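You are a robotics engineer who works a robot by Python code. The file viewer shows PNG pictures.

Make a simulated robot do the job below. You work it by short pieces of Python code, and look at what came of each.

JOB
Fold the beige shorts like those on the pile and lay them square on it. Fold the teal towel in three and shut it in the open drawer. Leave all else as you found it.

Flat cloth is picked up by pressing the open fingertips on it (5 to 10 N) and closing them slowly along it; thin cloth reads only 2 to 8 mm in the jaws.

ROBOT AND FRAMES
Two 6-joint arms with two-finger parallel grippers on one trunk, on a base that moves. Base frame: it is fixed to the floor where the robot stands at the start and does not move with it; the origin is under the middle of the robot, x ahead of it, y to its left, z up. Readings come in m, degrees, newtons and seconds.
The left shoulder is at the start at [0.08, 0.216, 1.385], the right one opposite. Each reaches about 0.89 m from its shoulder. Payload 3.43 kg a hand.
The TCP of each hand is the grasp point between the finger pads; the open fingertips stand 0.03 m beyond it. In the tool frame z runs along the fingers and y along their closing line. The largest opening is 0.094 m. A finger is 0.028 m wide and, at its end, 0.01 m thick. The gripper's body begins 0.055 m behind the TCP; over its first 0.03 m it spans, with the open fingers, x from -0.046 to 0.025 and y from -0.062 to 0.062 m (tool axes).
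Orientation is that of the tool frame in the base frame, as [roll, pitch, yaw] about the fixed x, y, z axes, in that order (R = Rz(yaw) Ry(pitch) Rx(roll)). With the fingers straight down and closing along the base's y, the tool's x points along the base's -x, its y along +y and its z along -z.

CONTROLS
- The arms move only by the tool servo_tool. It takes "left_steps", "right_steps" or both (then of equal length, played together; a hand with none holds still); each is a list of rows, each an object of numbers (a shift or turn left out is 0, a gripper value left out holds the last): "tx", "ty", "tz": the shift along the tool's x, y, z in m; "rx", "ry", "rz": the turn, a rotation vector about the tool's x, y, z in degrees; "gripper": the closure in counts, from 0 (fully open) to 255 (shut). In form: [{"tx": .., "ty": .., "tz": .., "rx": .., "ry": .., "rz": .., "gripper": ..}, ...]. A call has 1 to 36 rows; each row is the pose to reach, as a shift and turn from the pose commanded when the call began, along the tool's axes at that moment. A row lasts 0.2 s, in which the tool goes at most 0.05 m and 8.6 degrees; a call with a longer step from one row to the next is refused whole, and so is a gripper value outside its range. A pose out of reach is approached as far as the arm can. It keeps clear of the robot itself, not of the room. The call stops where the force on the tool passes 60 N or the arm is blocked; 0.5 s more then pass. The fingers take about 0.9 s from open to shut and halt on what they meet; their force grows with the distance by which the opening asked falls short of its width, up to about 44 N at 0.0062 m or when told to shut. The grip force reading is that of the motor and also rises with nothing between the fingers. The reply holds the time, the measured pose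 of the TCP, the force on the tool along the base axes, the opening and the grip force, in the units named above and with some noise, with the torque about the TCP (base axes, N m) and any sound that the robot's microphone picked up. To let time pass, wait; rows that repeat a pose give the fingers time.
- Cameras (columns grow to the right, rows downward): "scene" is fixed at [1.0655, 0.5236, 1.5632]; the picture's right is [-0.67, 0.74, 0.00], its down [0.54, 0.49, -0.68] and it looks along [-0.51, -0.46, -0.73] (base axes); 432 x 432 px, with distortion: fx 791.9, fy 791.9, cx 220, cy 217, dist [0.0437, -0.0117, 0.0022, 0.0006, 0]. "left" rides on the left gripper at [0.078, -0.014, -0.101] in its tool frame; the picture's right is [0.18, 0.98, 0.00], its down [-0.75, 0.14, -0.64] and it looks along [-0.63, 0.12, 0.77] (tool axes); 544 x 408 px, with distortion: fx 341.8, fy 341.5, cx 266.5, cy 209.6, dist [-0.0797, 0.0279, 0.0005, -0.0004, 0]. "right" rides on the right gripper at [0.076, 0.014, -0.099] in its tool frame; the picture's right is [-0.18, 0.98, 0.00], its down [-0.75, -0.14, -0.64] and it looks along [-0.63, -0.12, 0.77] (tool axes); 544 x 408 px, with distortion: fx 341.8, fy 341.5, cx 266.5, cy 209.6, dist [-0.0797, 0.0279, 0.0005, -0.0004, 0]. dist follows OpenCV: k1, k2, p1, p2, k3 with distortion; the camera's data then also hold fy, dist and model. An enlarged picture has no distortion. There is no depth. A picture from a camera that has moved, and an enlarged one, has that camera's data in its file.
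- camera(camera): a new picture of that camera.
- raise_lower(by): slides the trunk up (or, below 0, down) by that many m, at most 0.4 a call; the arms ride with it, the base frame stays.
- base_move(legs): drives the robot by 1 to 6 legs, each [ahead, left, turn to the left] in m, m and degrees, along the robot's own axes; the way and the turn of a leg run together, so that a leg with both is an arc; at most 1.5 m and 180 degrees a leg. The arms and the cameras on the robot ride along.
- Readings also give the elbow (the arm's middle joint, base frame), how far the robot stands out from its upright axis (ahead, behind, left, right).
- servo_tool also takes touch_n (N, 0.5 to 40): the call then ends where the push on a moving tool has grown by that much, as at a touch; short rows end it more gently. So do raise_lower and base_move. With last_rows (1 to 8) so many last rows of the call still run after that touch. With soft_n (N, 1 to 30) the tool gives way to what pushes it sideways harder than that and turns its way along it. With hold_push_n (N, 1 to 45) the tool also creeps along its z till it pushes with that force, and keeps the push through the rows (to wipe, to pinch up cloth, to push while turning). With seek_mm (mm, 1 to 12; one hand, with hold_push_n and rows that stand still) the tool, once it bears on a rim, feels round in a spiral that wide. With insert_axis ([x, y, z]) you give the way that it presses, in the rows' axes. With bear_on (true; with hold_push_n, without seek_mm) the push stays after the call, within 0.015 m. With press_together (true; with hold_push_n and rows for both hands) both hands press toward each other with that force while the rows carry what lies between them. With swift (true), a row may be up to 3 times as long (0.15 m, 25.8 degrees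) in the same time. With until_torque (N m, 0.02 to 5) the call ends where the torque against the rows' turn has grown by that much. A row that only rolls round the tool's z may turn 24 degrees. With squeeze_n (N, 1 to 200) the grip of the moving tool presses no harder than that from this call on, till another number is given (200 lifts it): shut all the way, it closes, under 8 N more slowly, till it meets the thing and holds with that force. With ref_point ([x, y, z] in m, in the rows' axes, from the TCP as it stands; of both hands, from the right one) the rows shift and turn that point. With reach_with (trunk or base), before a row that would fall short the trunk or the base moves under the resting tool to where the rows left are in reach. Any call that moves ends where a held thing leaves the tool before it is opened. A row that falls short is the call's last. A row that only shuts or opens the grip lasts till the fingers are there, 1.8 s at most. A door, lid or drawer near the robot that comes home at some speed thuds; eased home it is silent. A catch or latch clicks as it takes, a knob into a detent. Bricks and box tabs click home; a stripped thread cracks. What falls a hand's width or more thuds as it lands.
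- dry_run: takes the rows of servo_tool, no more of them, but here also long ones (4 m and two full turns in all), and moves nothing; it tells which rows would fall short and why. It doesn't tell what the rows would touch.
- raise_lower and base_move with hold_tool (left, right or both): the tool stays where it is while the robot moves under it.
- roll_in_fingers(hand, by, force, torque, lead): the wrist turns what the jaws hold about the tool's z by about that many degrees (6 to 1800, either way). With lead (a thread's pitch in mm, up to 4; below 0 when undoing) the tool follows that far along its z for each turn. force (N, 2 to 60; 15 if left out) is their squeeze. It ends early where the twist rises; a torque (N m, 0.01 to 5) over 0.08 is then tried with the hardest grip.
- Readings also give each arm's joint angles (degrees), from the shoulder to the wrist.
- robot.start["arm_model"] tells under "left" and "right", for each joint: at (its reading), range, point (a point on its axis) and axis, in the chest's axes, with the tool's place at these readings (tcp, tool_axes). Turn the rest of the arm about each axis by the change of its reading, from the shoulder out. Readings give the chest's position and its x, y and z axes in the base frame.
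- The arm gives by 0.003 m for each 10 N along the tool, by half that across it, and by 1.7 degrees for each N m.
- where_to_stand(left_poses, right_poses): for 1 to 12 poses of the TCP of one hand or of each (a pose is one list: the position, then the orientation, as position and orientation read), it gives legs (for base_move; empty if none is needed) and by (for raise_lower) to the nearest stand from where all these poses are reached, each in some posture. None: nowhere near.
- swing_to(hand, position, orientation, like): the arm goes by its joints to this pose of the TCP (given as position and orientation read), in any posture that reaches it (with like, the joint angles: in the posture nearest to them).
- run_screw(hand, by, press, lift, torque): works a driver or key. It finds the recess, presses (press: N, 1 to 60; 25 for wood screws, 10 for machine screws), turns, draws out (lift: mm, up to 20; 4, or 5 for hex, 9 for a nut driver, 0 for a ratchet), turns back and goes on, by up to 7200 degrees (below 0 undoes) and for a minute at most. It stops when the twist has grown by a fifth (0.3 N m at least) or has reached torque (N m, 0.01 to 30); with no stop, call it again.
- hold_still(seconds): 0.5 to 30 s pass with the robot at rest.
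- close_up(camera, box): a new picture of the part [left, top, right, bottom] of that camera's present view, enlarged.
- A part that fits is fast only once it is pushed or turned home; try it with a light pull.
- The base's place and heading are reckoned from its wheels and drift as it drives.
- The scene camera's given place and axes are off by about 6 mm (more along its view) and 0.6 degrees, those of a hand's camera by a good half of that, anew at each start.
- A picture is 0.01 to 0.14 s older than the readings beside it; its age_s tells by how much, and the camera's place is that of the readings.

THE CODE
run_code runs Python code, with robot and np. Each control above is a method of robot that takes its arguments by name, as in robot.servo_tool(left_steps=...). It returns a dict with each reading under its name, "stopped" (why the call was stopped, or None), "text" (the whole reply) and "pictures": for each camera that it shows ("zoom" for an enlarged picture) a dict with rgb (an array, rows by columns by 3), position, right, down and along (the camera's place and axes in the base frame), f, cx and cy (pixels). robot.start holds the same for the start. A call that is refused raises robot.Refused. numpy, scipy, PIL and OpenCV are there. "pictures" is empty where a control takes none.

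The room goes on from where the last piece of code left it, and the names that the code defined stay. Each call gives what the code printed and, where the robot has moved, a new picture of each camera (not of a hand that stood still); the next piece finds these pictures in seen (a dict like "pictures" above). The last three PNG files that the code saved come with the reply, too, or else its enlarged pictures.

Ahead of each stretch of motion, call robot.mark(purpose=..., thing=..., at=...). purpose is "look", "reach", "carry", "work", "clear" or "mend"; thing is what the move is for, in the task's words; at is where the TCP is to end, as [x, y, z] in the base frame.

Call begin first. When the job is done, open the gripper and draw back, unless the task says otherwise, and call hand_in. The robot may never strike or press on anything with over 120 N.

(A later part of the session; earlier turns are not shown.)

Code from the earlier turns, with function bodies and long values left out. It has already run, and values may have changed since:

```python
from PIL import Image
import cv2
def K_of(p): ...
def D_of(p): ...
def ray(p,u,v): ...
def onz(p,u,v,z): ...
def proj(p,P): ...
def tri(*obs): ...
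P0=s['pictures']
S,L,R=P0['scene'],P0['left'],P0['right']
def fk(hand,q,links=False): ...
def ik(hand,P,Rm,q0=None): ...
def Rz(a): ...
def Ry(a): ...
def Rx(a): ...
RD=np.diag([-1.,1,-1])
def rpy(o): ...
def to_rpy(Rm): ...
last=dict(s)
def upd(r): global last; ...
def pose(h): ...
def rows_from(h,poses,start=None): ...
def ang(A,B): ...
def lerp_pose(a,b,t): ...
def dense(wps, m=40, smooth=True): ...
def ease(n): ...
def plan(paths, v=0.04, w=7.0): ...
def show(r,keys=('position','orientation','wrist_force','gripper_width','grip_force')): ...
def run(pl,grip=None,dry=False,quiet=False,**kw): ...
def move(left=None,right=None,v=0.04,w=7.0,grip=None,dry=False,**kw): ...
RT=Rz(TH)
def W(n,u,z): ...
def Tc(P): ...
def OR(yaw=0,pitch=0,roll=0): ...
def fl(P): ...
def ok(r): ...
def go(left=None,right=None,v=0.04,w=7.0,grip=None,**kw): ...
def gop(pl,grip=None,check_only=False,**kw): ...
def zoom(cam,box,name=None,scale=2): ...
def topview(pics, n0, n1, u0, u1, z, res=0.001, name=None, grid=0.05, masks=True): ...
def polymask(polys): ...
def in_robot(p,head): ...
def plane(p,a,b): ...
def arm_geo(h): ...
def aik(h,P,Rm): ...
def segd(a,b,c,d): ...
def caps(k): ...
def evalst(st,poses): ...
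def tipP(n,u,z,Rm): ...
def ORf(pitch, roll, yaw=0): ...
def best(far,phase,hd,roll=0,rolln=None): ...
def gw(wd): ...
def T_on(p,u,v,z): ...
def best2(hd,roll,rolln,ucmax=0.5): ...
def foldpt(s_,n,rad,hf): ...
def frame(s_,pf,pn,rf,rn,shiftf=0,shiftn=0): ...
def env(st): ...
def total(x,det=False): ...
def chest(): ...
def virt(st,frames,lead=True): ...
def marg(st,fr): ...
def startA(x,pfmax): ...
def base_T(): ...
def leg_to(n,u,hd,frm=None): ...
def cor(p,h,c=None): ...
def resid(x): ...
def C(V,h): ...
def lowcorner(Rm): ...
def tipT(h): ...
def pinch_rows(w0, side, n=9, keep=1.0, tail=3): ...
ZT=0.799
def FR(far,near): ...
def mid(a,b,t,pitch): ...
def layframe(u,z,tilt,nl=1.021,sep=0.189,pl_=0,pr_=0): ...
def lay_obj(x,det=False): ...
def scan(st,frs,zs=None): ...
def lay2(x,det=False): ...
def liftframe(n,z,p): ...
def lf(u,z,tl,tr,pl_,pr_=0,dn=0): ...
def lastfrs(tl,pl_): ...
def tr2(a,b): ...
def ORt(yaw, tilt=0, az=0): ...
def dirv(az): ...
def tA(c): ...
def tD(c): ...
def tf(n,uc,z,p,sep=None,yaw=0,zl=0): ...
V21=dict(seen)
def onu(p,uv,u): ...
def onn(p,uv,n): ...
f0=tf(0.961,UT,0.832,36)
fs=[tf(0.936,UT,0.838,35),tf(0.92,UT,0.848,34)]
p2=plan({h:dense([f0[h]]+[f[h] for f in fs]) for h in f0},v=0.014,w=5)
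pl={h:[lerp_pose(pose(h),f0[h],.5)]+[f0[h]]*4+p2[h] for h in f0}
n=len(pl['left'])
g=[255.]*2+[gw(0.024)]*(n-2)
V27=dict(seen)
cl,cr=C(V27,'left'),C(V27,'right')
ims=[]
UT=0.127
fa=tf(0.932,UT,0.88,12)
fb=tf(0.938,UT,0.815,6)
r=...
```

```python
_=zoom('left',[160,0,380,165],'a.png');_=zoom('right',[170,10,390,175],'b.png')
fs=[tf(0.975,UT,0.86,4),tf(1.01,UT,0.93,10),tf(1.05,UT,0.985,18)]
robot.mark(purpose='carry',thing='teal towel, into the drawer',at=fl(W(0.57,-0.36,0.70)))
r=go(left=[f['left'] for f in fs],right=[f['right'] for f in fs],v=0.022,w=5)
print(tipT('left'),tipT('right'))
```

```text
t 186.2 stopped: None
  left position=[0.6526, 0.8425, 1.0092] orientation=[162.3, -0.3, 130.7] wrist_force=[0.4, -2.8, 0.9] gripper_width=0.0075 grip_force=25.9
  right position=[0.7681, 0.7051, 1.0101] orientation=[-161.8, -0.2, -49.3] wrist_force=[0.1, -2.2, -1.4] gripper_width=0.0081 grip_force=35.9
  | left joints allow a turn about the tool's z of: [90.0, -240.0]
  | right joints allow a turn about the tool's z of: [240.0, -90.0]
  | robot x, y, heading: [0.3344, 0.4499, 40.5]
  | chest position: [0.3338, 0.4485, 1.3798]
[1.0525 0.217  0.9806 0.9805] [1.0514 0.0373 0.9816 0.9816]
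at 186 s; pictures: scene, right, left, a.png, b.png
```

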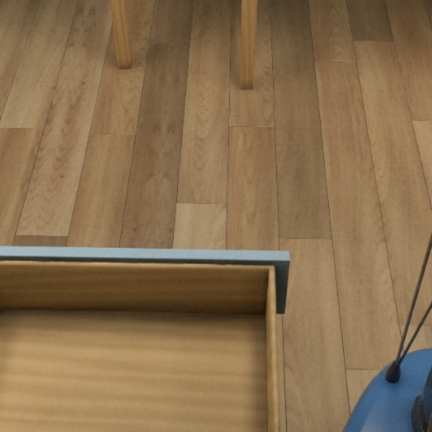

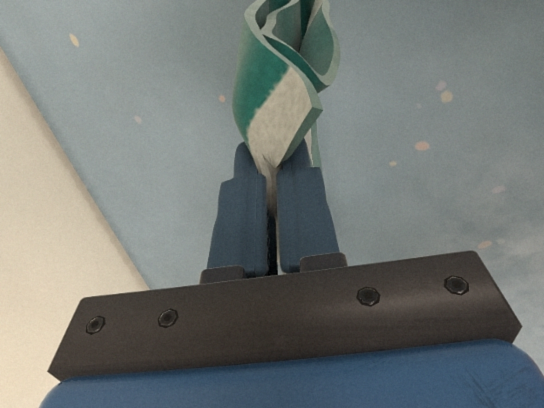

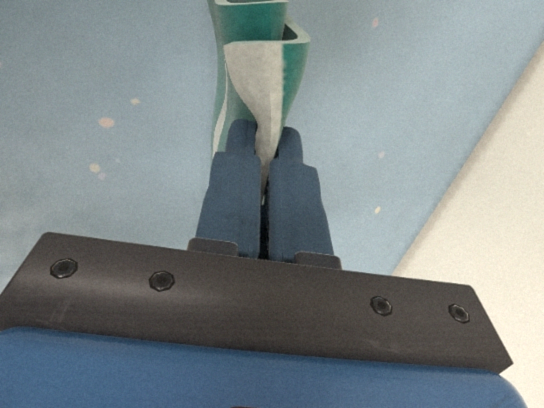

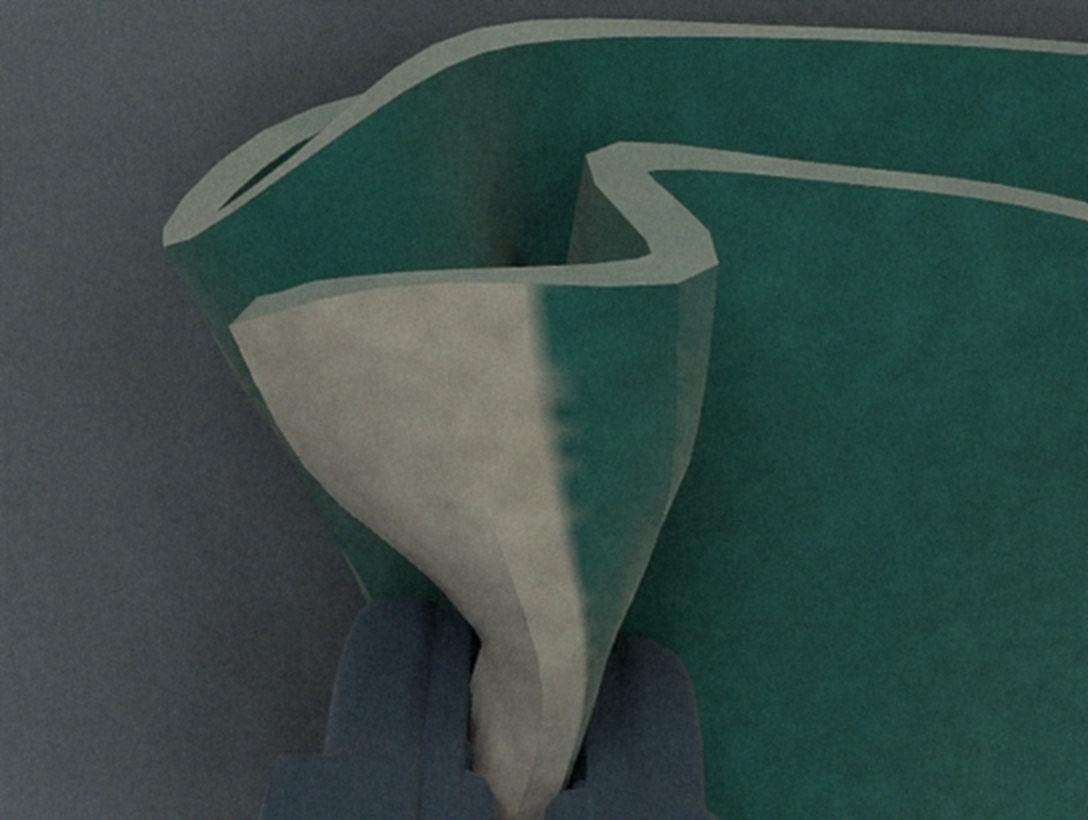

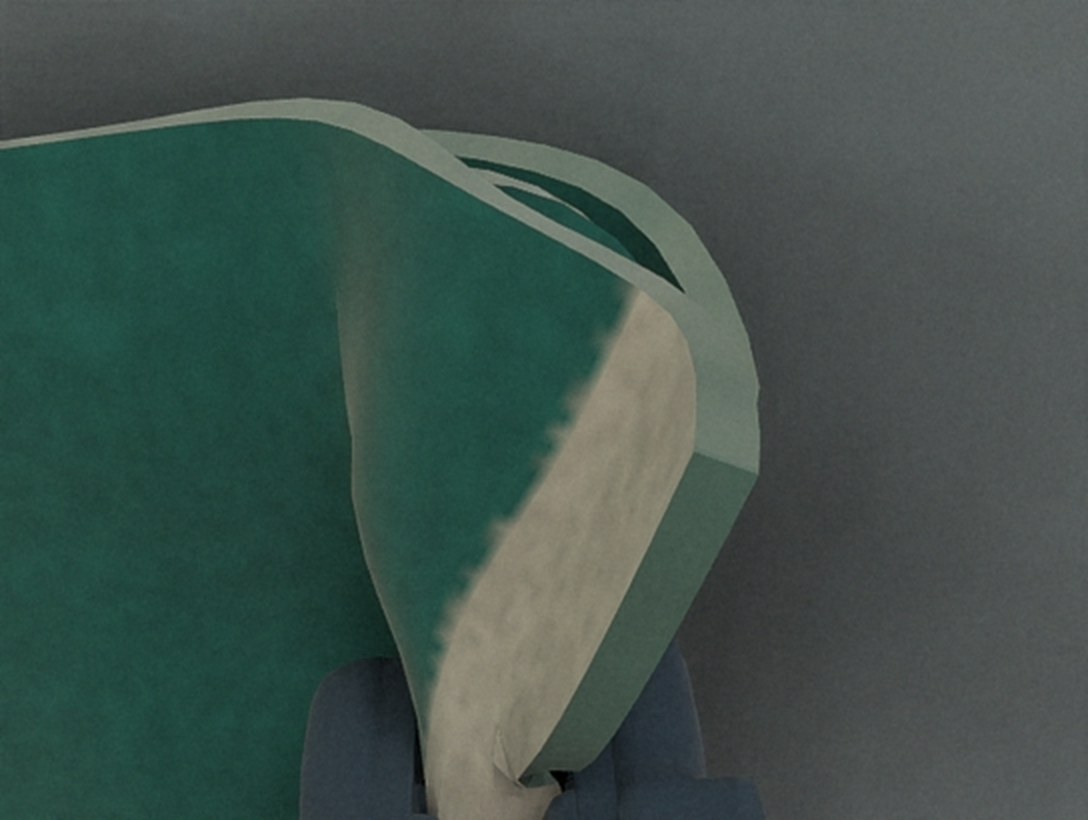

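```python
m1=(0.17,0.02,0);m2=(0.085,-0.2,0)
r=upd(robot.base_move(legs=[leg_to(*m1),leg_to(0.085,-0.455,0,frm=m1)]));show(r);print(base_T(),tipT('left'),tipT('right'))
```

```text
t 195.2 stopped: None
  left position=[0.6794, 0.1041, 1.0086] orientation=[162.4, -0.3, 130.4] wrist_force=[0.0, -1.9, 0.7] gripper_width=0.0075 grip_force=26.3
  right position=[0.7944, -0.0333, 1.0099] orientation=[-161.9, -0.3, -49.6] wrist_force=[1.9, -1.2, 2.0] gripper_width=0.0081 grip_force=36.6
  | robot x, y, heading: [0.3606, -0.2917, 40.5]
  | chest position: [0.3588, -0.2872, 1.3798]
(np.float64(0.08475839549745658), np.float64(-0.45600138639339327), 0.0) [ 0.5933 -0.3619  0.98    0.9799] [ 0.5918 -0.5414  0.9814  0.9813]
at 195 s; pictures: scene, right, left
```

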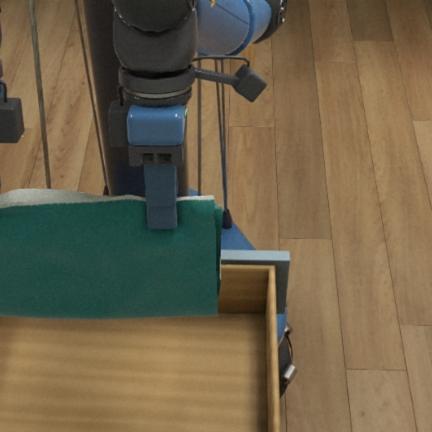

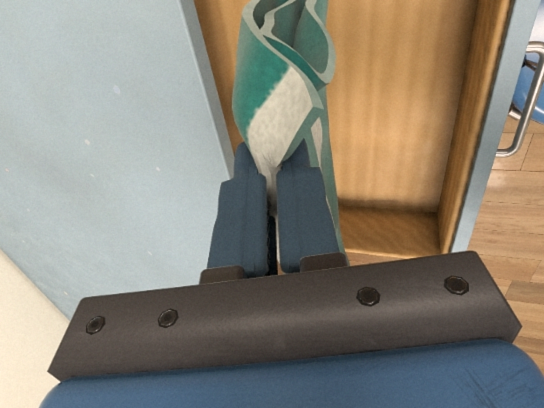

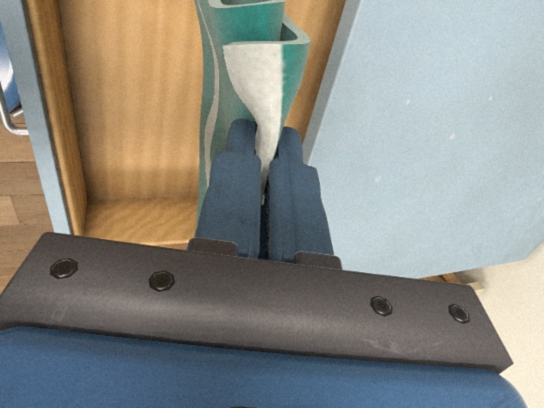

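```python
V29=dict(seen);cl,cr=C(V29,'left'),C(V29,'right');sc=V29['scene']
print('R: rim inner corner L',T_on(cr,439,253,0.749),'floor corner L',[T_on(cr,438,212,z) for z in(.64,.65,.66)],'panel outer',T_on(cr,541,0,.754),T_on(cr,468,248,.754))
print('L: rim inner R',T_on(cl,130,243,0.749),T_on(cl,80,232,.749),'floor corner R',[T_on(cl,86,201,z) for z in(.64,.65,.66)],'panel outer',T_on(cl,2,0,.754),T_on(cl,54,230,.754))
print('table edge',T_on(cl,360,0,ZT),T_on(cl,309,162,ZT),T_on(cr,180,0,ZT),T_on(cr,228,178,ZT))
print('floor corner stereo w/ scene',tr2((cr,438,212),(sc,265,313)))
print('handle',[T_on(cr,515,148,z) for z in(.68,.70,.72)],[T_on(cl,8,127,z) for z in(.68,.70,.72)])
print('handle start pics',tr2((C(P0,'right'),487,131),(C(P0,'left'),40,106)))
P,Rm=pose('left');print('left tip in scene',proj(sc,P+0.03*Rm[:,2]+0.009*Rm[:,1]))
print('bottom of towel',onn(sc,(215,315),0.60),onn(sc,(20,317),0.60))
_=zoom('scene',[0,130,300,430],'a.png',scale=2)
```

```text
R: rim inner corner L [ 0.4733 -0.2427  0.749 ] floor corner L [array([ 0.4672, -0.2241,  0.64  ]), array([ 0.4688, -0.2326,  0.65  ]), array([ 0.4703, -0.2412,  0.66  ])] panel outer [ 0.4354 -0.5494  0.754 ] [ 0.4406 -0.2627  0.754 ]
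L: rim inner R [ 0.5211 -0.6501  0.749 ] [ 0.4616 -0.6224  0.749 ] floor corner R [array([ 0.4554, -0.6596,  0.64  ]), array([ 0.4573, -0.6515,  0.65  ]), array([ 0.4591, -0.6434,  0.66  ])] panel outer [ 0.4428 -0.359   0.754 ] [ 0.434  -0.6111  0.754 ]
table edge [ 0.7315 -0.3146  0.799 ] [ 0.7295 -0.4873  0.799 ] [ 0.7281 -0.5937  0.799 ] [ 0.7347 -0.3954  0.799 ]
floor corner stereo w/ scene (array([ 0.475, -0.244,  0.656]), array([0.0074, 0.0074]))
handle [array([ 0.398 , -0.3702,  0.68  ]), array([ 0.4046, -0.3821,  0.7   ]), array([ 0.4113, -0.394 ,  0.72  ])] [array([ 0.3937, -0.5097,  0.68  ]), array([ 0.4008, -0.4991,  0.7   ]), array([ 0.4078, -0.4885,  0.72  ])]
handle start pics (array([ 0.422, -0.389,  0.709]), array([0.0002, 0.0002]))
left tip in scene [[167.1163 212.8139]]
bottom of towel [ 0.6    -0.3145  0.8084] [ 0.6    -0.5453  0.7966]
at 197 s; pictures: a.png
```

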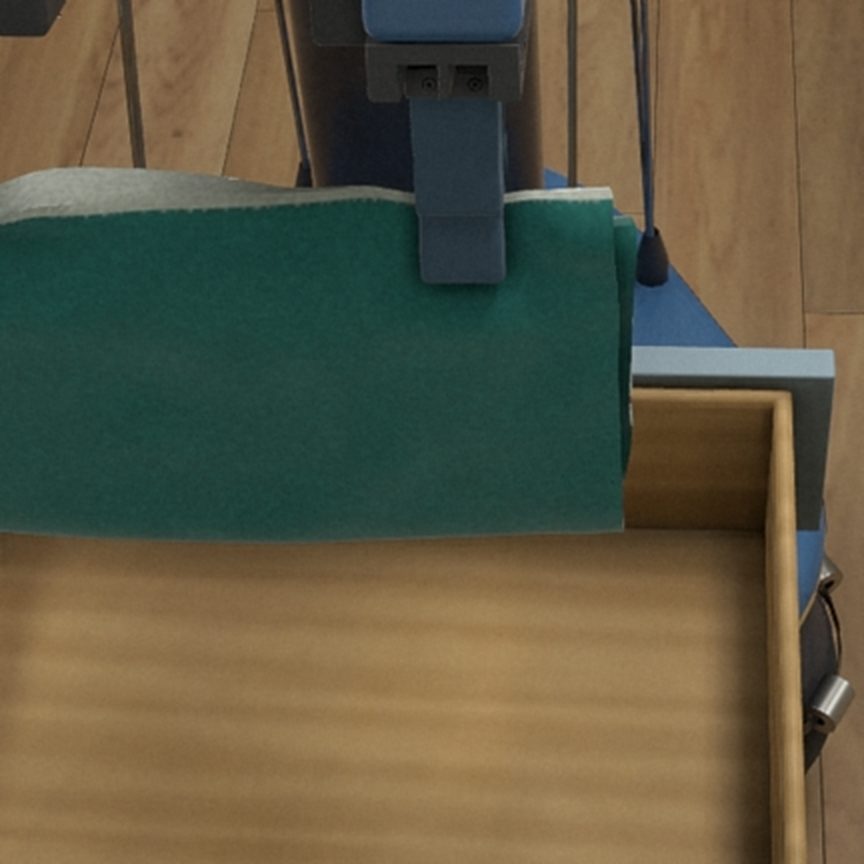

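```python
UD=-0.447
path=[(0.665,0.90,14),(0.688,0.805,12),(0.68,0.772,12),(0.63,0.755,12),(0.59,0.725,12),(0.566,0.697,13),(0.558,0.682,14)]
frs=[tf(n,UD,z,p) for n,z,p in path]
r=go(left=[f['left'] for f in frs],right=[f['right'] for f in frs],v=0.022,w=5)
print(tipT('left'),tipT('right'))
```

```text
t 202.4 stopped: None
  left position=[0.6511, 0.0852, 0.7115] orientation=[166.3, -0.1, 130.4] wrist_force=[3.6, -0.2, 1.0] gripper_width=0.0075 grip_force=25.4
  right position=[0.7671, -0.0506, 0.7111] orientation=[-166.1, -0.1, -49.4] wrist_force=[1.6, -1.9, 1.9] gripper_width=0.0081 grip_force=35.8
  | left joints allow a turn about the tool's z of: [100.0, -240.0]
  | right joints allow a turn about the tool's z of: [240.0, -100.0]
  | robot x, y, heading: [0.3607, -0.2919, 40.4]
  | chest position: [0.3591, -0.289, 1.3798]
[ 0.5575 -0.358   0.6824  0.6823] [ 0.5577 -0.5367  0.682   0.682 ]
at 202 s; pictures: scene, right, left
```

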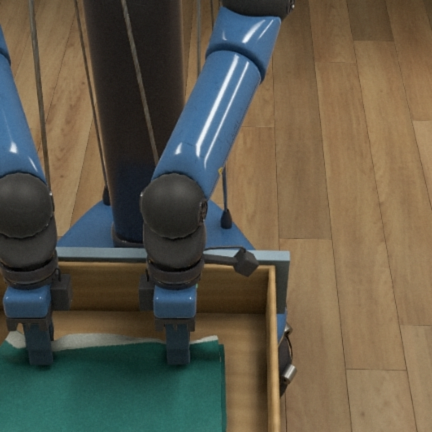

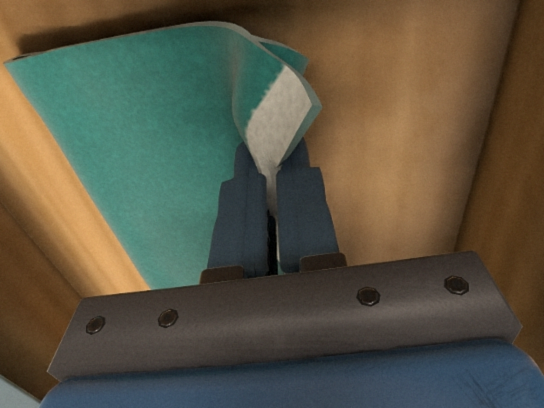

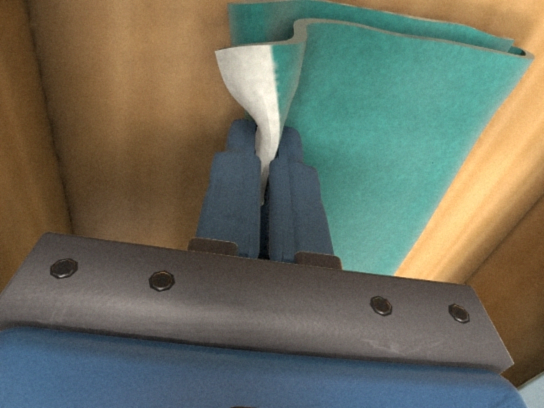

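```python
f0={h:pose(h) for h in('left','right')}
fs=[tf(0.546,UD,0.703,12),tf(0.54,UD,0.76,8),tf(0.56,UD,0.87,4,sep=0.22)]
p2=plan({h:dense([f0[h]]+[f[h] for f in fs]) for h in f0},v=0.022,w=5)
pl={h:[f0[h]]*3+p2[h] for h in f0}
robot.mark(purpose='clear',thing='teal towel in the drawer',at=fl(fs[-1]['left'][0]))
r=gop(pl,grip={'left':gw(0.045),'right':gw(0.045)})
```

```text
t 206.9 stopped: None
  left position=[0.6411, 0.1069, 0.8994] orientation=[175.6, -0.1, 130.3] wrist_force=[2.0, -1.4, 1.2] gripper_width=0.0453 grip_force=0.0
  right position=[0.7856, -0.0615, 0.8997] orientation=[-175.8, 0.1, -49.5] wrist_force=[2.0, 0.4, 0.4] gripper_width=0.045 grip_force=0.0
  | left joints allow a turn about the tool's z of: [90.0, -240.0]
  | right joints allow a turn about the tool's z of: [240.0, -90.0]
  | robot x, y, heading: [0.3607, -0.2919, 40.4]
  | chest position: [0.3591, -0.2889, 1.3798]
at 207 s; pictures: scene, right, left
```

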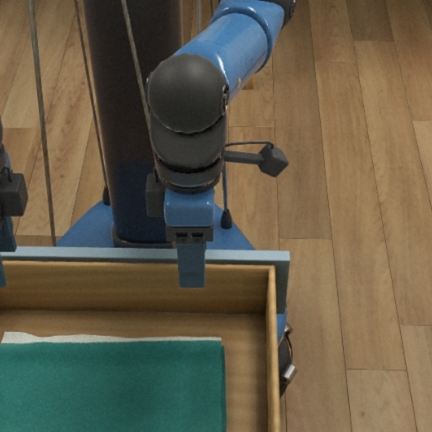

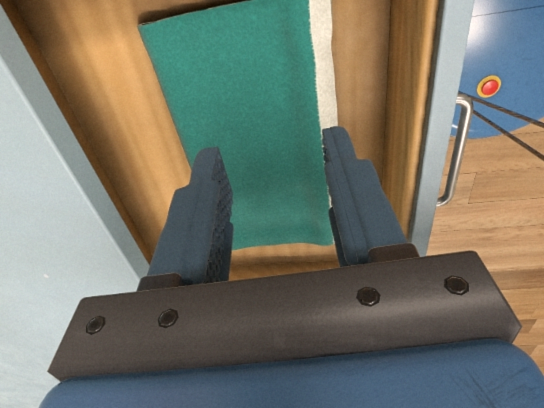

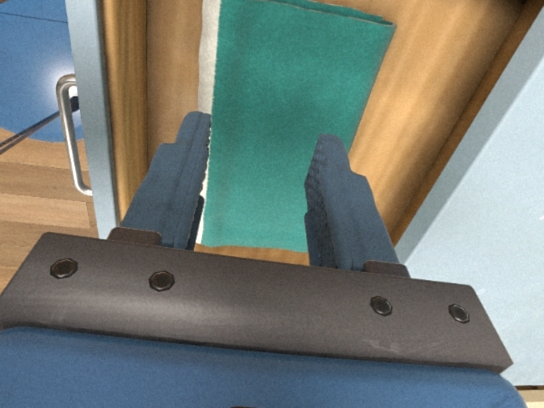

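```python
V30=dict(seen);cl,cr=C(V30,'left'),C(V30,'right');ims=[]
for p in(cl,cr):
    topview([(p,None)],0.38,0.76,-0.68,-0.22,0.663,res=0.0008,name='b.png');ims.append(np.array(Image.open('b.png')))
Image.fromarray(np.hstack(ims)).save('top.png')
print('handle left bend',tr2((cl,62,84),(cr,446,200)),'right bend',tr2((cl,80,188),(cr,468,103)))
print('panel outer top',T_on(cl,67,0,.754),T_on(cl,97,225,.754),T_on(cr,474,0,.754),T_on(cr,431,235,.754))
_=zoom('scene',[0,290,240,432],'a.png',scale=2.5)
```

```text
handle left bend (array([ 0.408, -0.384,  0.71 ]), array([0.0009, 0.0009])) right bend (array([ 0.406, -0.495,  0.71 ]), array([0., 0.]))
panel outer top [ 0.4392 -0.3103  0.754 ] [ 0.4346 -0.5026  0.754 ] [ 0.4334 -0.5863  0.754 ] [ 0.4367 -0.3783  0.754 ]
at 207 s; pictures: b.png, top.png, a.png
```

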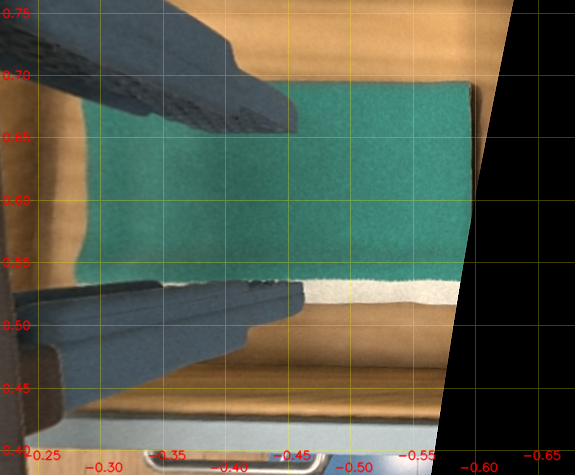

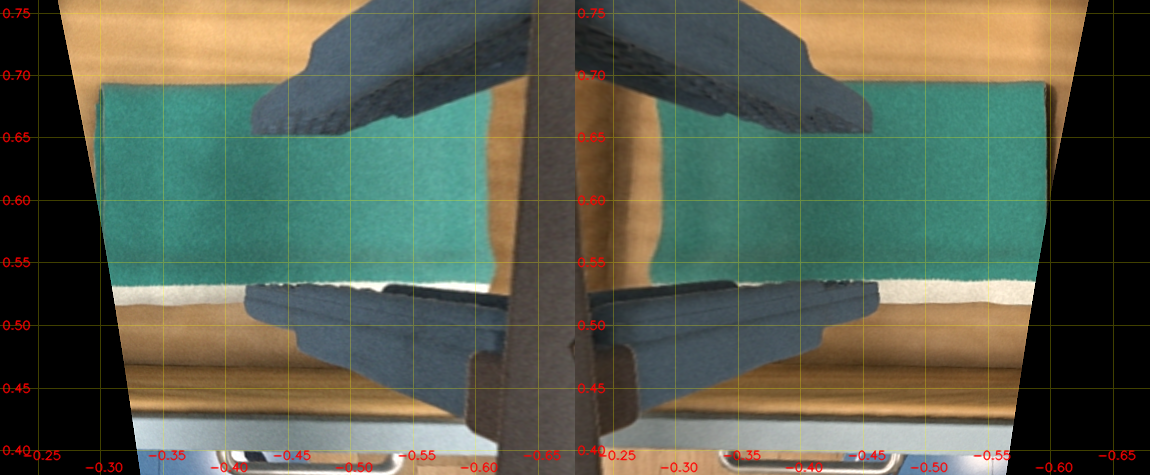

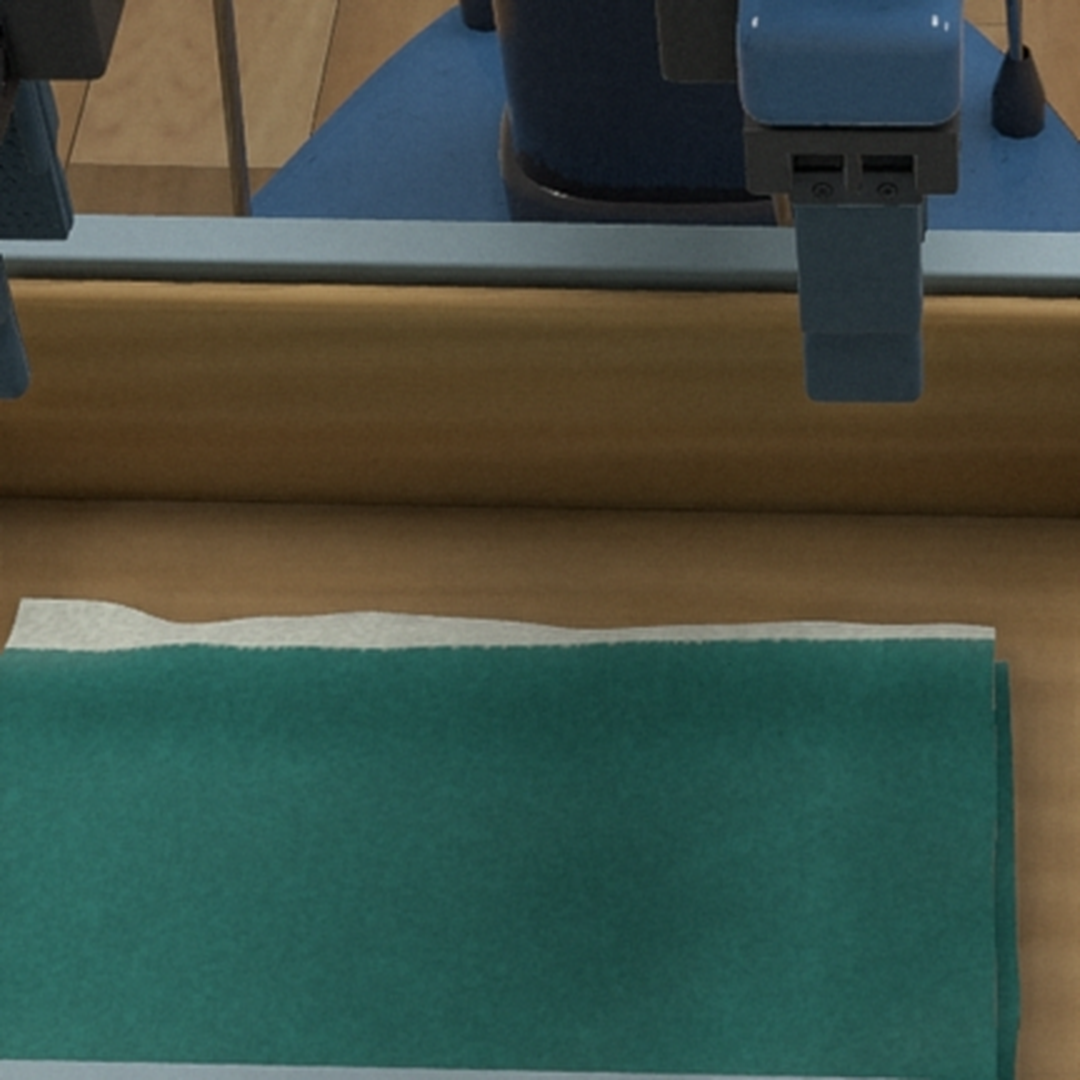

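```python
def pf(n,z,p,u=-0.335):
    Rm=RT@Ry(-p)@Rz(-90)@RD;return (tipP(n,u,z,Rm),Rm)
app=[pf(0.47,0.84,12),pf(0.40,0.79,26),pf(0.405,0.72,36),pf(0.418,0.69,40)]
push=[pf(0.55,0.687,52),pf(0.69,0.685,60),pf(0.765,0.685,60)]
go(left=app+push,v=0.05,w=8,check_only=True)
for zc in(1.38,1.30):
    print(zc,virt((*base_T(),zc),[{'left':p,'right':pose('right')} for p in app+push])[:300])
```

```text
NOT RUN 15 left hand would fall short: row 14, 15 (row 14: the arm is stretched; short by 0.025 m and 0.0 degrees; the last pose is in reach with the trunk moved by -0.1 m; with reach_with the robot looks for a place from which the rows are in reach)
1.38 left hand would fall short: row 8 (row 8: the arm is stretched; short by 0.039 m and 0.0 degrees; the last pose is in reach with the trunk moved by -0.1 m; with reach_with the robot looks for a place from which the rows are in reach)
1.3 right hand would fall short: row 2, 3, 4, 5, 6, 7, 8 (row 2: joint 5 at its end (1 is at the shoulder); short by 0.054 m and 28.0 degrees; the last pose is in reach with the trunk moved by 0.05 m; with reach_with the robot looks for a place from which the rows are in reach)
at 207 s; pictures: scene
```

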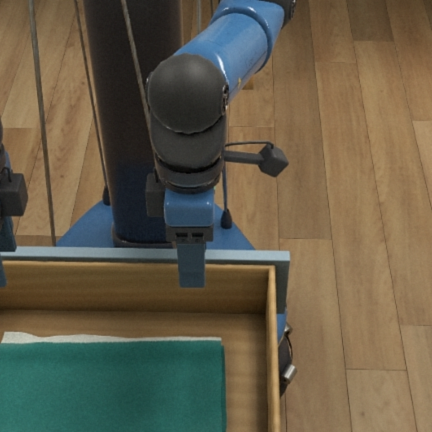

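```python
dz=0.08
robot.mark(purpose='reach',thing='drawer front',at=fl(pf(0.41,0.69,40)[0]))
Rr=RT@Ry(-12)@Rz(90)@RD;rest=(tipP(0.52,-0.66,0.925,Rr),Rr);r0=pose('right')
r=go(left=[pf(0.46,0.85,18),pf(0.405,0.69+dz+0.01,40)],right=[lerp_pose(r0,rest,.5),rest],grip={'left':255.0},v=0.035,w=7)
if r is not None and not r['stopped']:
    r=upd(robot.raise_lower(by=-dz));show(r);print(tipT('left'),tipT('right'))
    go(left=[pf(0.43,0.695,42),pf(0.55,0.69,52),pf(0.69,0.685,60),pf(0.765,0.685,60)],v=0.03,check_only=True)
```

```text
t 209.2 stopped: None
  left position=[0.5114, -0.0051, 0.8033] orientation=[140.1, 0.4, 131.0] wrist_force=[-0.5, -1.4, -0.5] gripper_width=0.0 grip_force=34.2
  right position=[0.82, -0.1687, 0.9551] orientation=[-168.2, 0.3, -49.3] wrist_force=[-0.8, -0.7, 0.7] gripper_width=0.045 grip_force=0.0
  | left joints allow a turn about the tool's z of: [140.0, -200.0]
  | right joints allow a turn about the tool's z of: [260.0, -80.0]
  | robot x, y, heading: [0.3607, -0.2918, 40.5]
  | chest position: [0.3592, -0.2889, 1.3798]
t 210.7 stopped: None
  left position=[0.5111, -0.0052, 0.7236] orientation=[140.2, 0.4, 131.0] wrist_force=[-1.4, -1.9, 1.1] gripper_width=0.0 grip_force=34.2
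  right position=[0.8198, -0.1688, 0.8748] orientation=[-168.2, 0.3, -49.4] wrist_force=[2.4, -1.7, 3.1] gripper_width=0.045 grip_force=0.1
  | robot x, y, heading: [0.3607, -0.2919, 40.4]
  | chest position: [0.3588, -0.2891, 1.2996]
[ 0.4045 -0.3359  0.7006  0.7005] [ 0.5199 -0.6606  0.8454  0.8454]
NOT RUN 14 every row is in reach
at 211 s; pictures: scene, right, left
```

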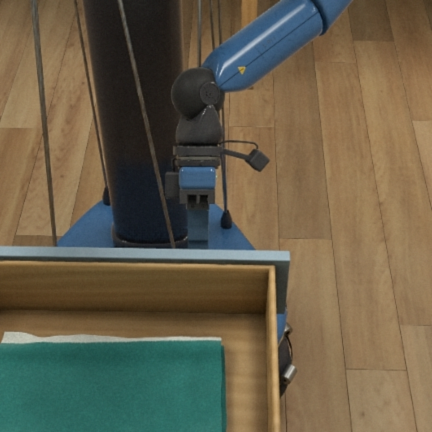

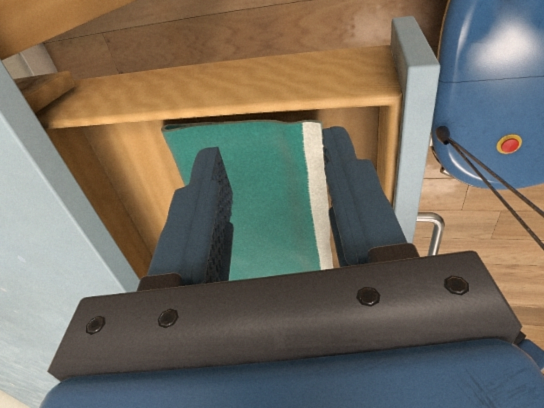

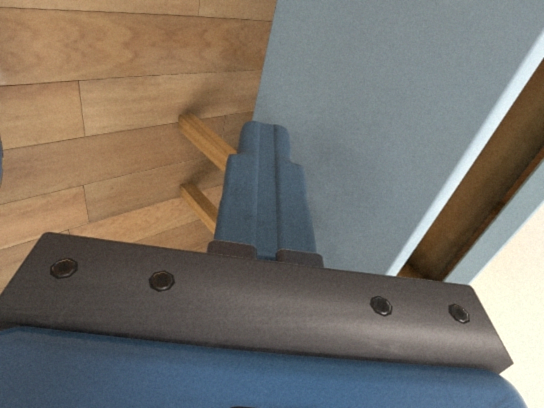

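```python
robot.mark(purpose='work',thing='drawer, push shut',at=fl(pf(0.74,0.687,60)[0]))
r=go(left=[pf(0.435,0.697,43),pf(0.55,0.69,53,-0.337),pf(0.69,0.687,60,-0.34)],v=0.018,w=4)
print(tipT('left'))
if r is not None and not r['stopped']:
    V31={c:robot.camera(camera=c)['pictures'][c] for c in('left','right')}
    Image.fromarray(np.hstack([V31['left']['rgb'],V31['right']['rgb']])).save('mid.png')
    r=go(left=pf(0.775,0.687,60,-0.342),v=0.005,touch_n=10);print(tipT('left'),Tc(np.array(last['left_wrist_force'])))
```

```text
t 214.7 stopped: None
  left position=[0.7265, 0.172, 0.7028] orientation=[120.1, 0.0, 130.0] wrist_force=[-3.0, -1.6, 0.8] gripper_width=0.0 grip_force=33.7
  right position=[0.8198, -0.169, 0.8747] orientation=[-168.2, 0.3, -49.4] wrist_force=[1.9, -1.7, 3.6] gripper_width=0.045 grip_force=0.1
  | left joints allow a turn about the tool's z of: [140.0, -200.0]
  | robot x, y, heading: [0.3607, -0.2919, 40.4]
  | chest position: [0.3589, -0.2894, 1.2996]
[ 0.6901 -0.3413  0.6878  0.6878]
t 217.8 stopped: stopped in row 13 (left hand): the force on the tool changed by as much as was asked; the commanded pose now lies on the row's line, as far along as the tool got
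  left position=[0.7631, 0.2018, 0.7017] orientation=[119.6, -0.1, 130.2] wrist_force=[-0.8, -5.6, -1.0] gripper_width=0.0 grip_force=33.8
  right position=[0.8199, -0.1692, 0.8748] orientation=[-168.2, 0.3, -49.4] wrist_force=[1.5, -1.6, 1.8] gripper_width=0.045 grip_force=0.1
  | left joints allow a turn about the tool's z of: [140.0, -200.0]
  | robot x, y, heading: [0.3609, -0.2917, 40.4]
  | chest position: [0.3588, -0.2896, 1.2995]
  | heard: thud
  | stopped in row 13 (left hand): the force on the tool changed by as much as was asked; the commanded pose now lies on the row's line, as far along as the tool got
[ 0.7374 -0.3423  0.6869  0.6869] [-4.2452 -3.7387 -1.    ]
at 218 s; pictures: scene, left, mid.png
```

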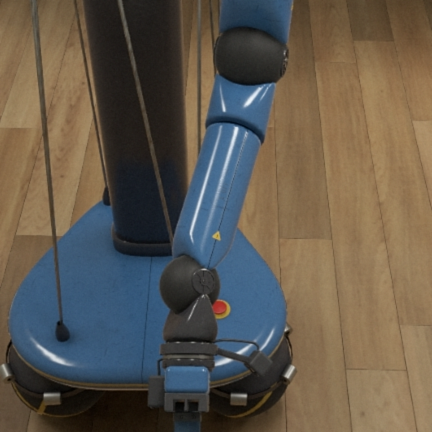

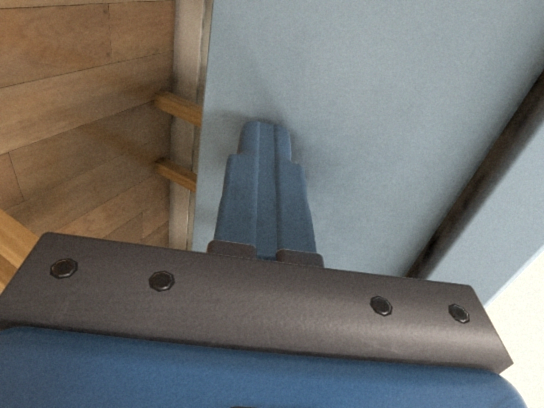

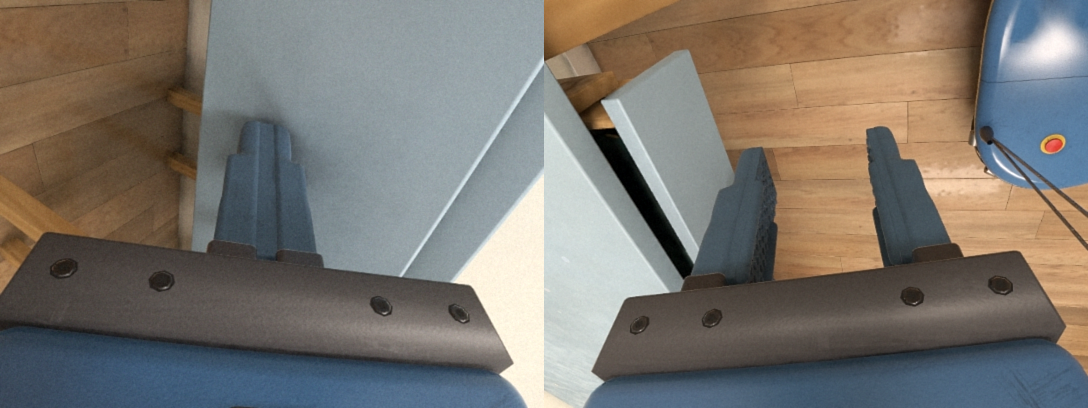

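```python
p=robot.camera(camera='right')['pictures']['right']
Image.fromarray(cv2.resize(p['rgb'],None,fx=2,fy=2,interpolation=cv2.INTER_CUBIC)).save('a.png')
_=zoom('right',[0,20,160,140],'b.png')
```

```text
at 218 s; pictures: a.png, b.png
```

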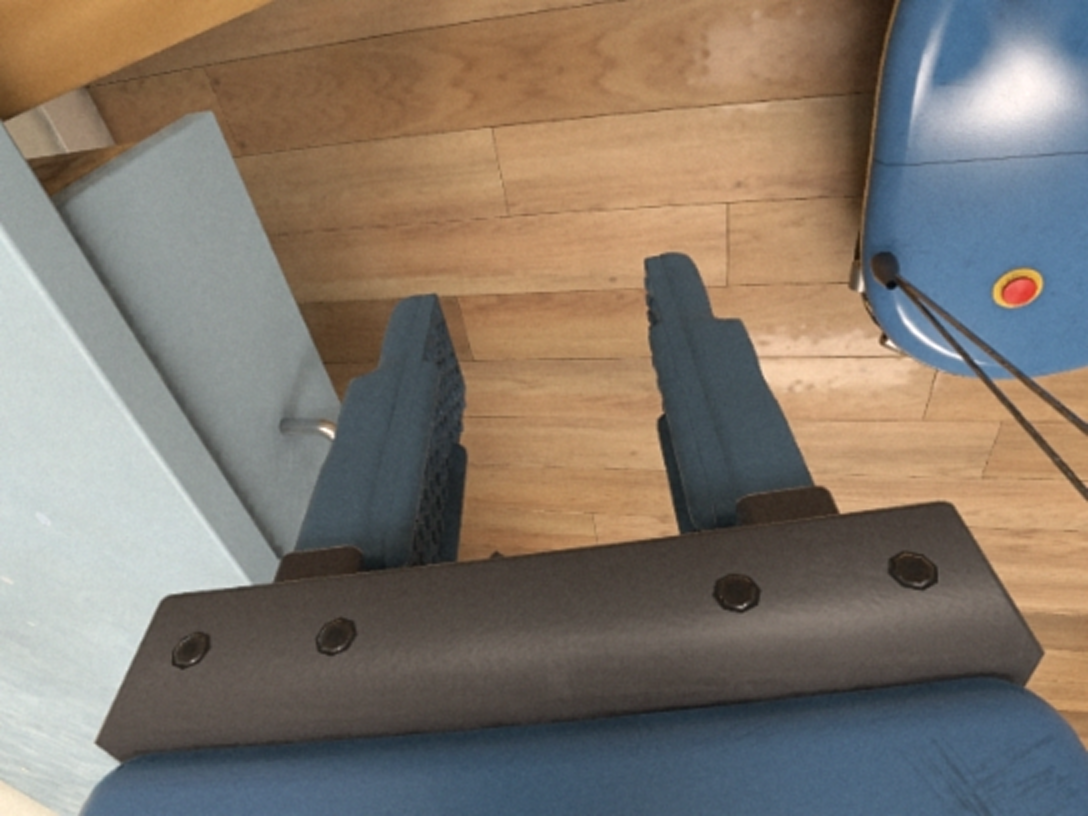

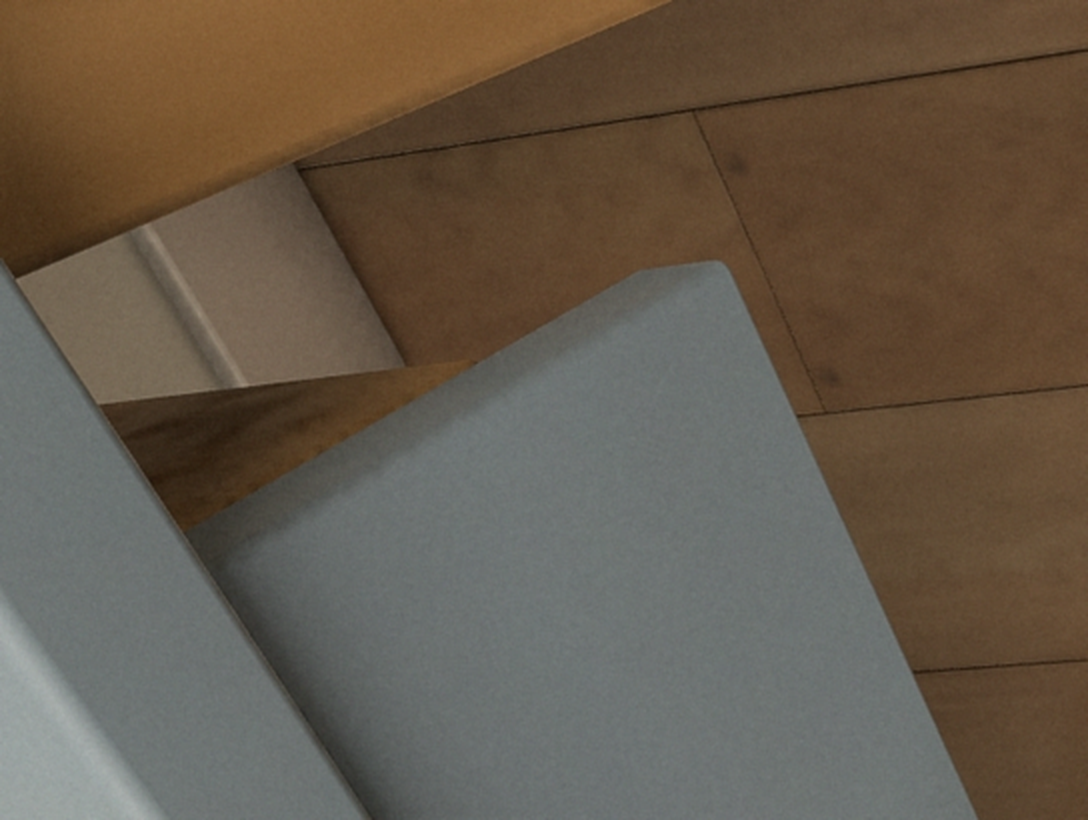

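```python
end=pf(0.53,0.84,20,-0.27)
robot.mark(purpose='clear',thing='drawer',at=fl(end[0]))
r0=pose('right')
paths={'left':dense([pose('left'),pf(0.64,0.715,52,-0.33),end]),'right':dense([r0,r0,r0])}
pl=plan(paths,v=0.035,w=7);n=len(pl['left'])
r=gop(pl,grip={'left':[255.]*3+[0.]*(n-3),'right':0.})
q=robot.camera(camera='right')['pictures']['right']
a=p['rgb'][30:130,20:130].astype(float);b=q['rgb'][30:130,20:130].astype(float)
print('shift of the drawer front in the right picture',cv2.phaseCorrelate(a.mean(2),b.mean(2)))
Image.fromarray(cv2.resize(V21['right']['rgb'][220:360,400:544],None,fx=5,fy=5,interpolation=cv2.INTER_CUBIC)).save('a.png')
```

```text
t 220.3 stopped: None
  left position=[0.5718, 0.1311, 0.8697] orientation=[160.0, -0.2, 130.9] wrist_force=[1.0, -1.0, -0.6] gripper_width=0.0939 grip_force=0.2
  right position=[0.8199, -0.1691, 0.8748] orientation=[-168.3, 0.3, -49.4] wrist_force=[1.3, -0.9, 2.6] gripper_width=0.0936 grip_force=0.0
  | left joints allow a turn about the tool's z of: [80.0, -250.0]
  | right joints allow a turn about the tool's z of: [260.0, -80.0]
  | robot x, y, heading: [0.3607, -0.2919, 40.4]
  | chest position: [0.3588, -0.2891, 1.2996]
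shift of the drawer front in the right picture ((-0.18592355421211693, -0.0888085314625755), 0.9606450842835337)
at 220 s; pictures: scene, right, left, a.png
```

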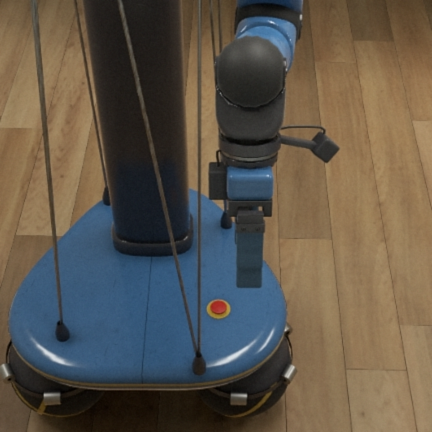

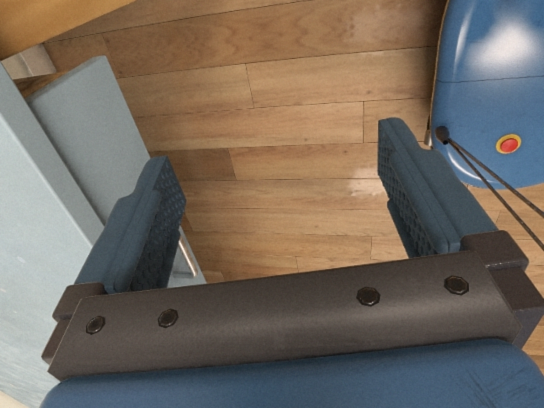

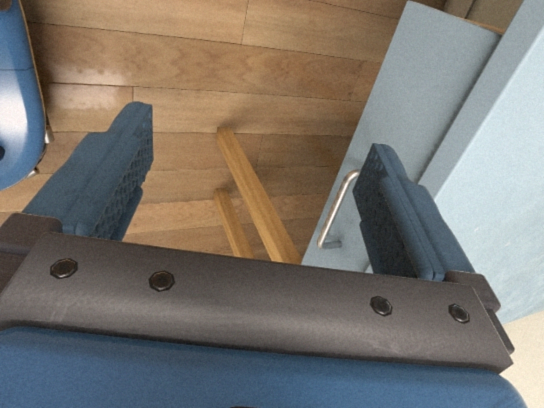

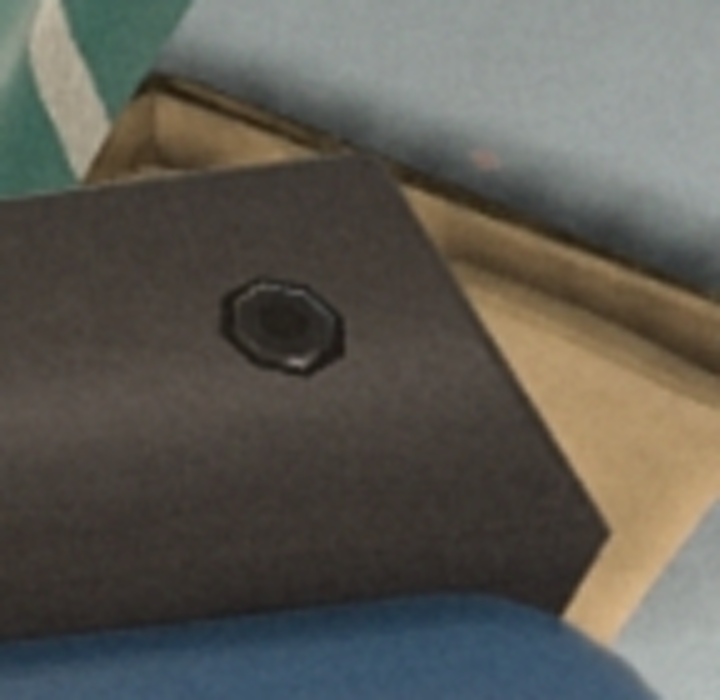

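Request:
hand_in()

```text
Handed in.
```

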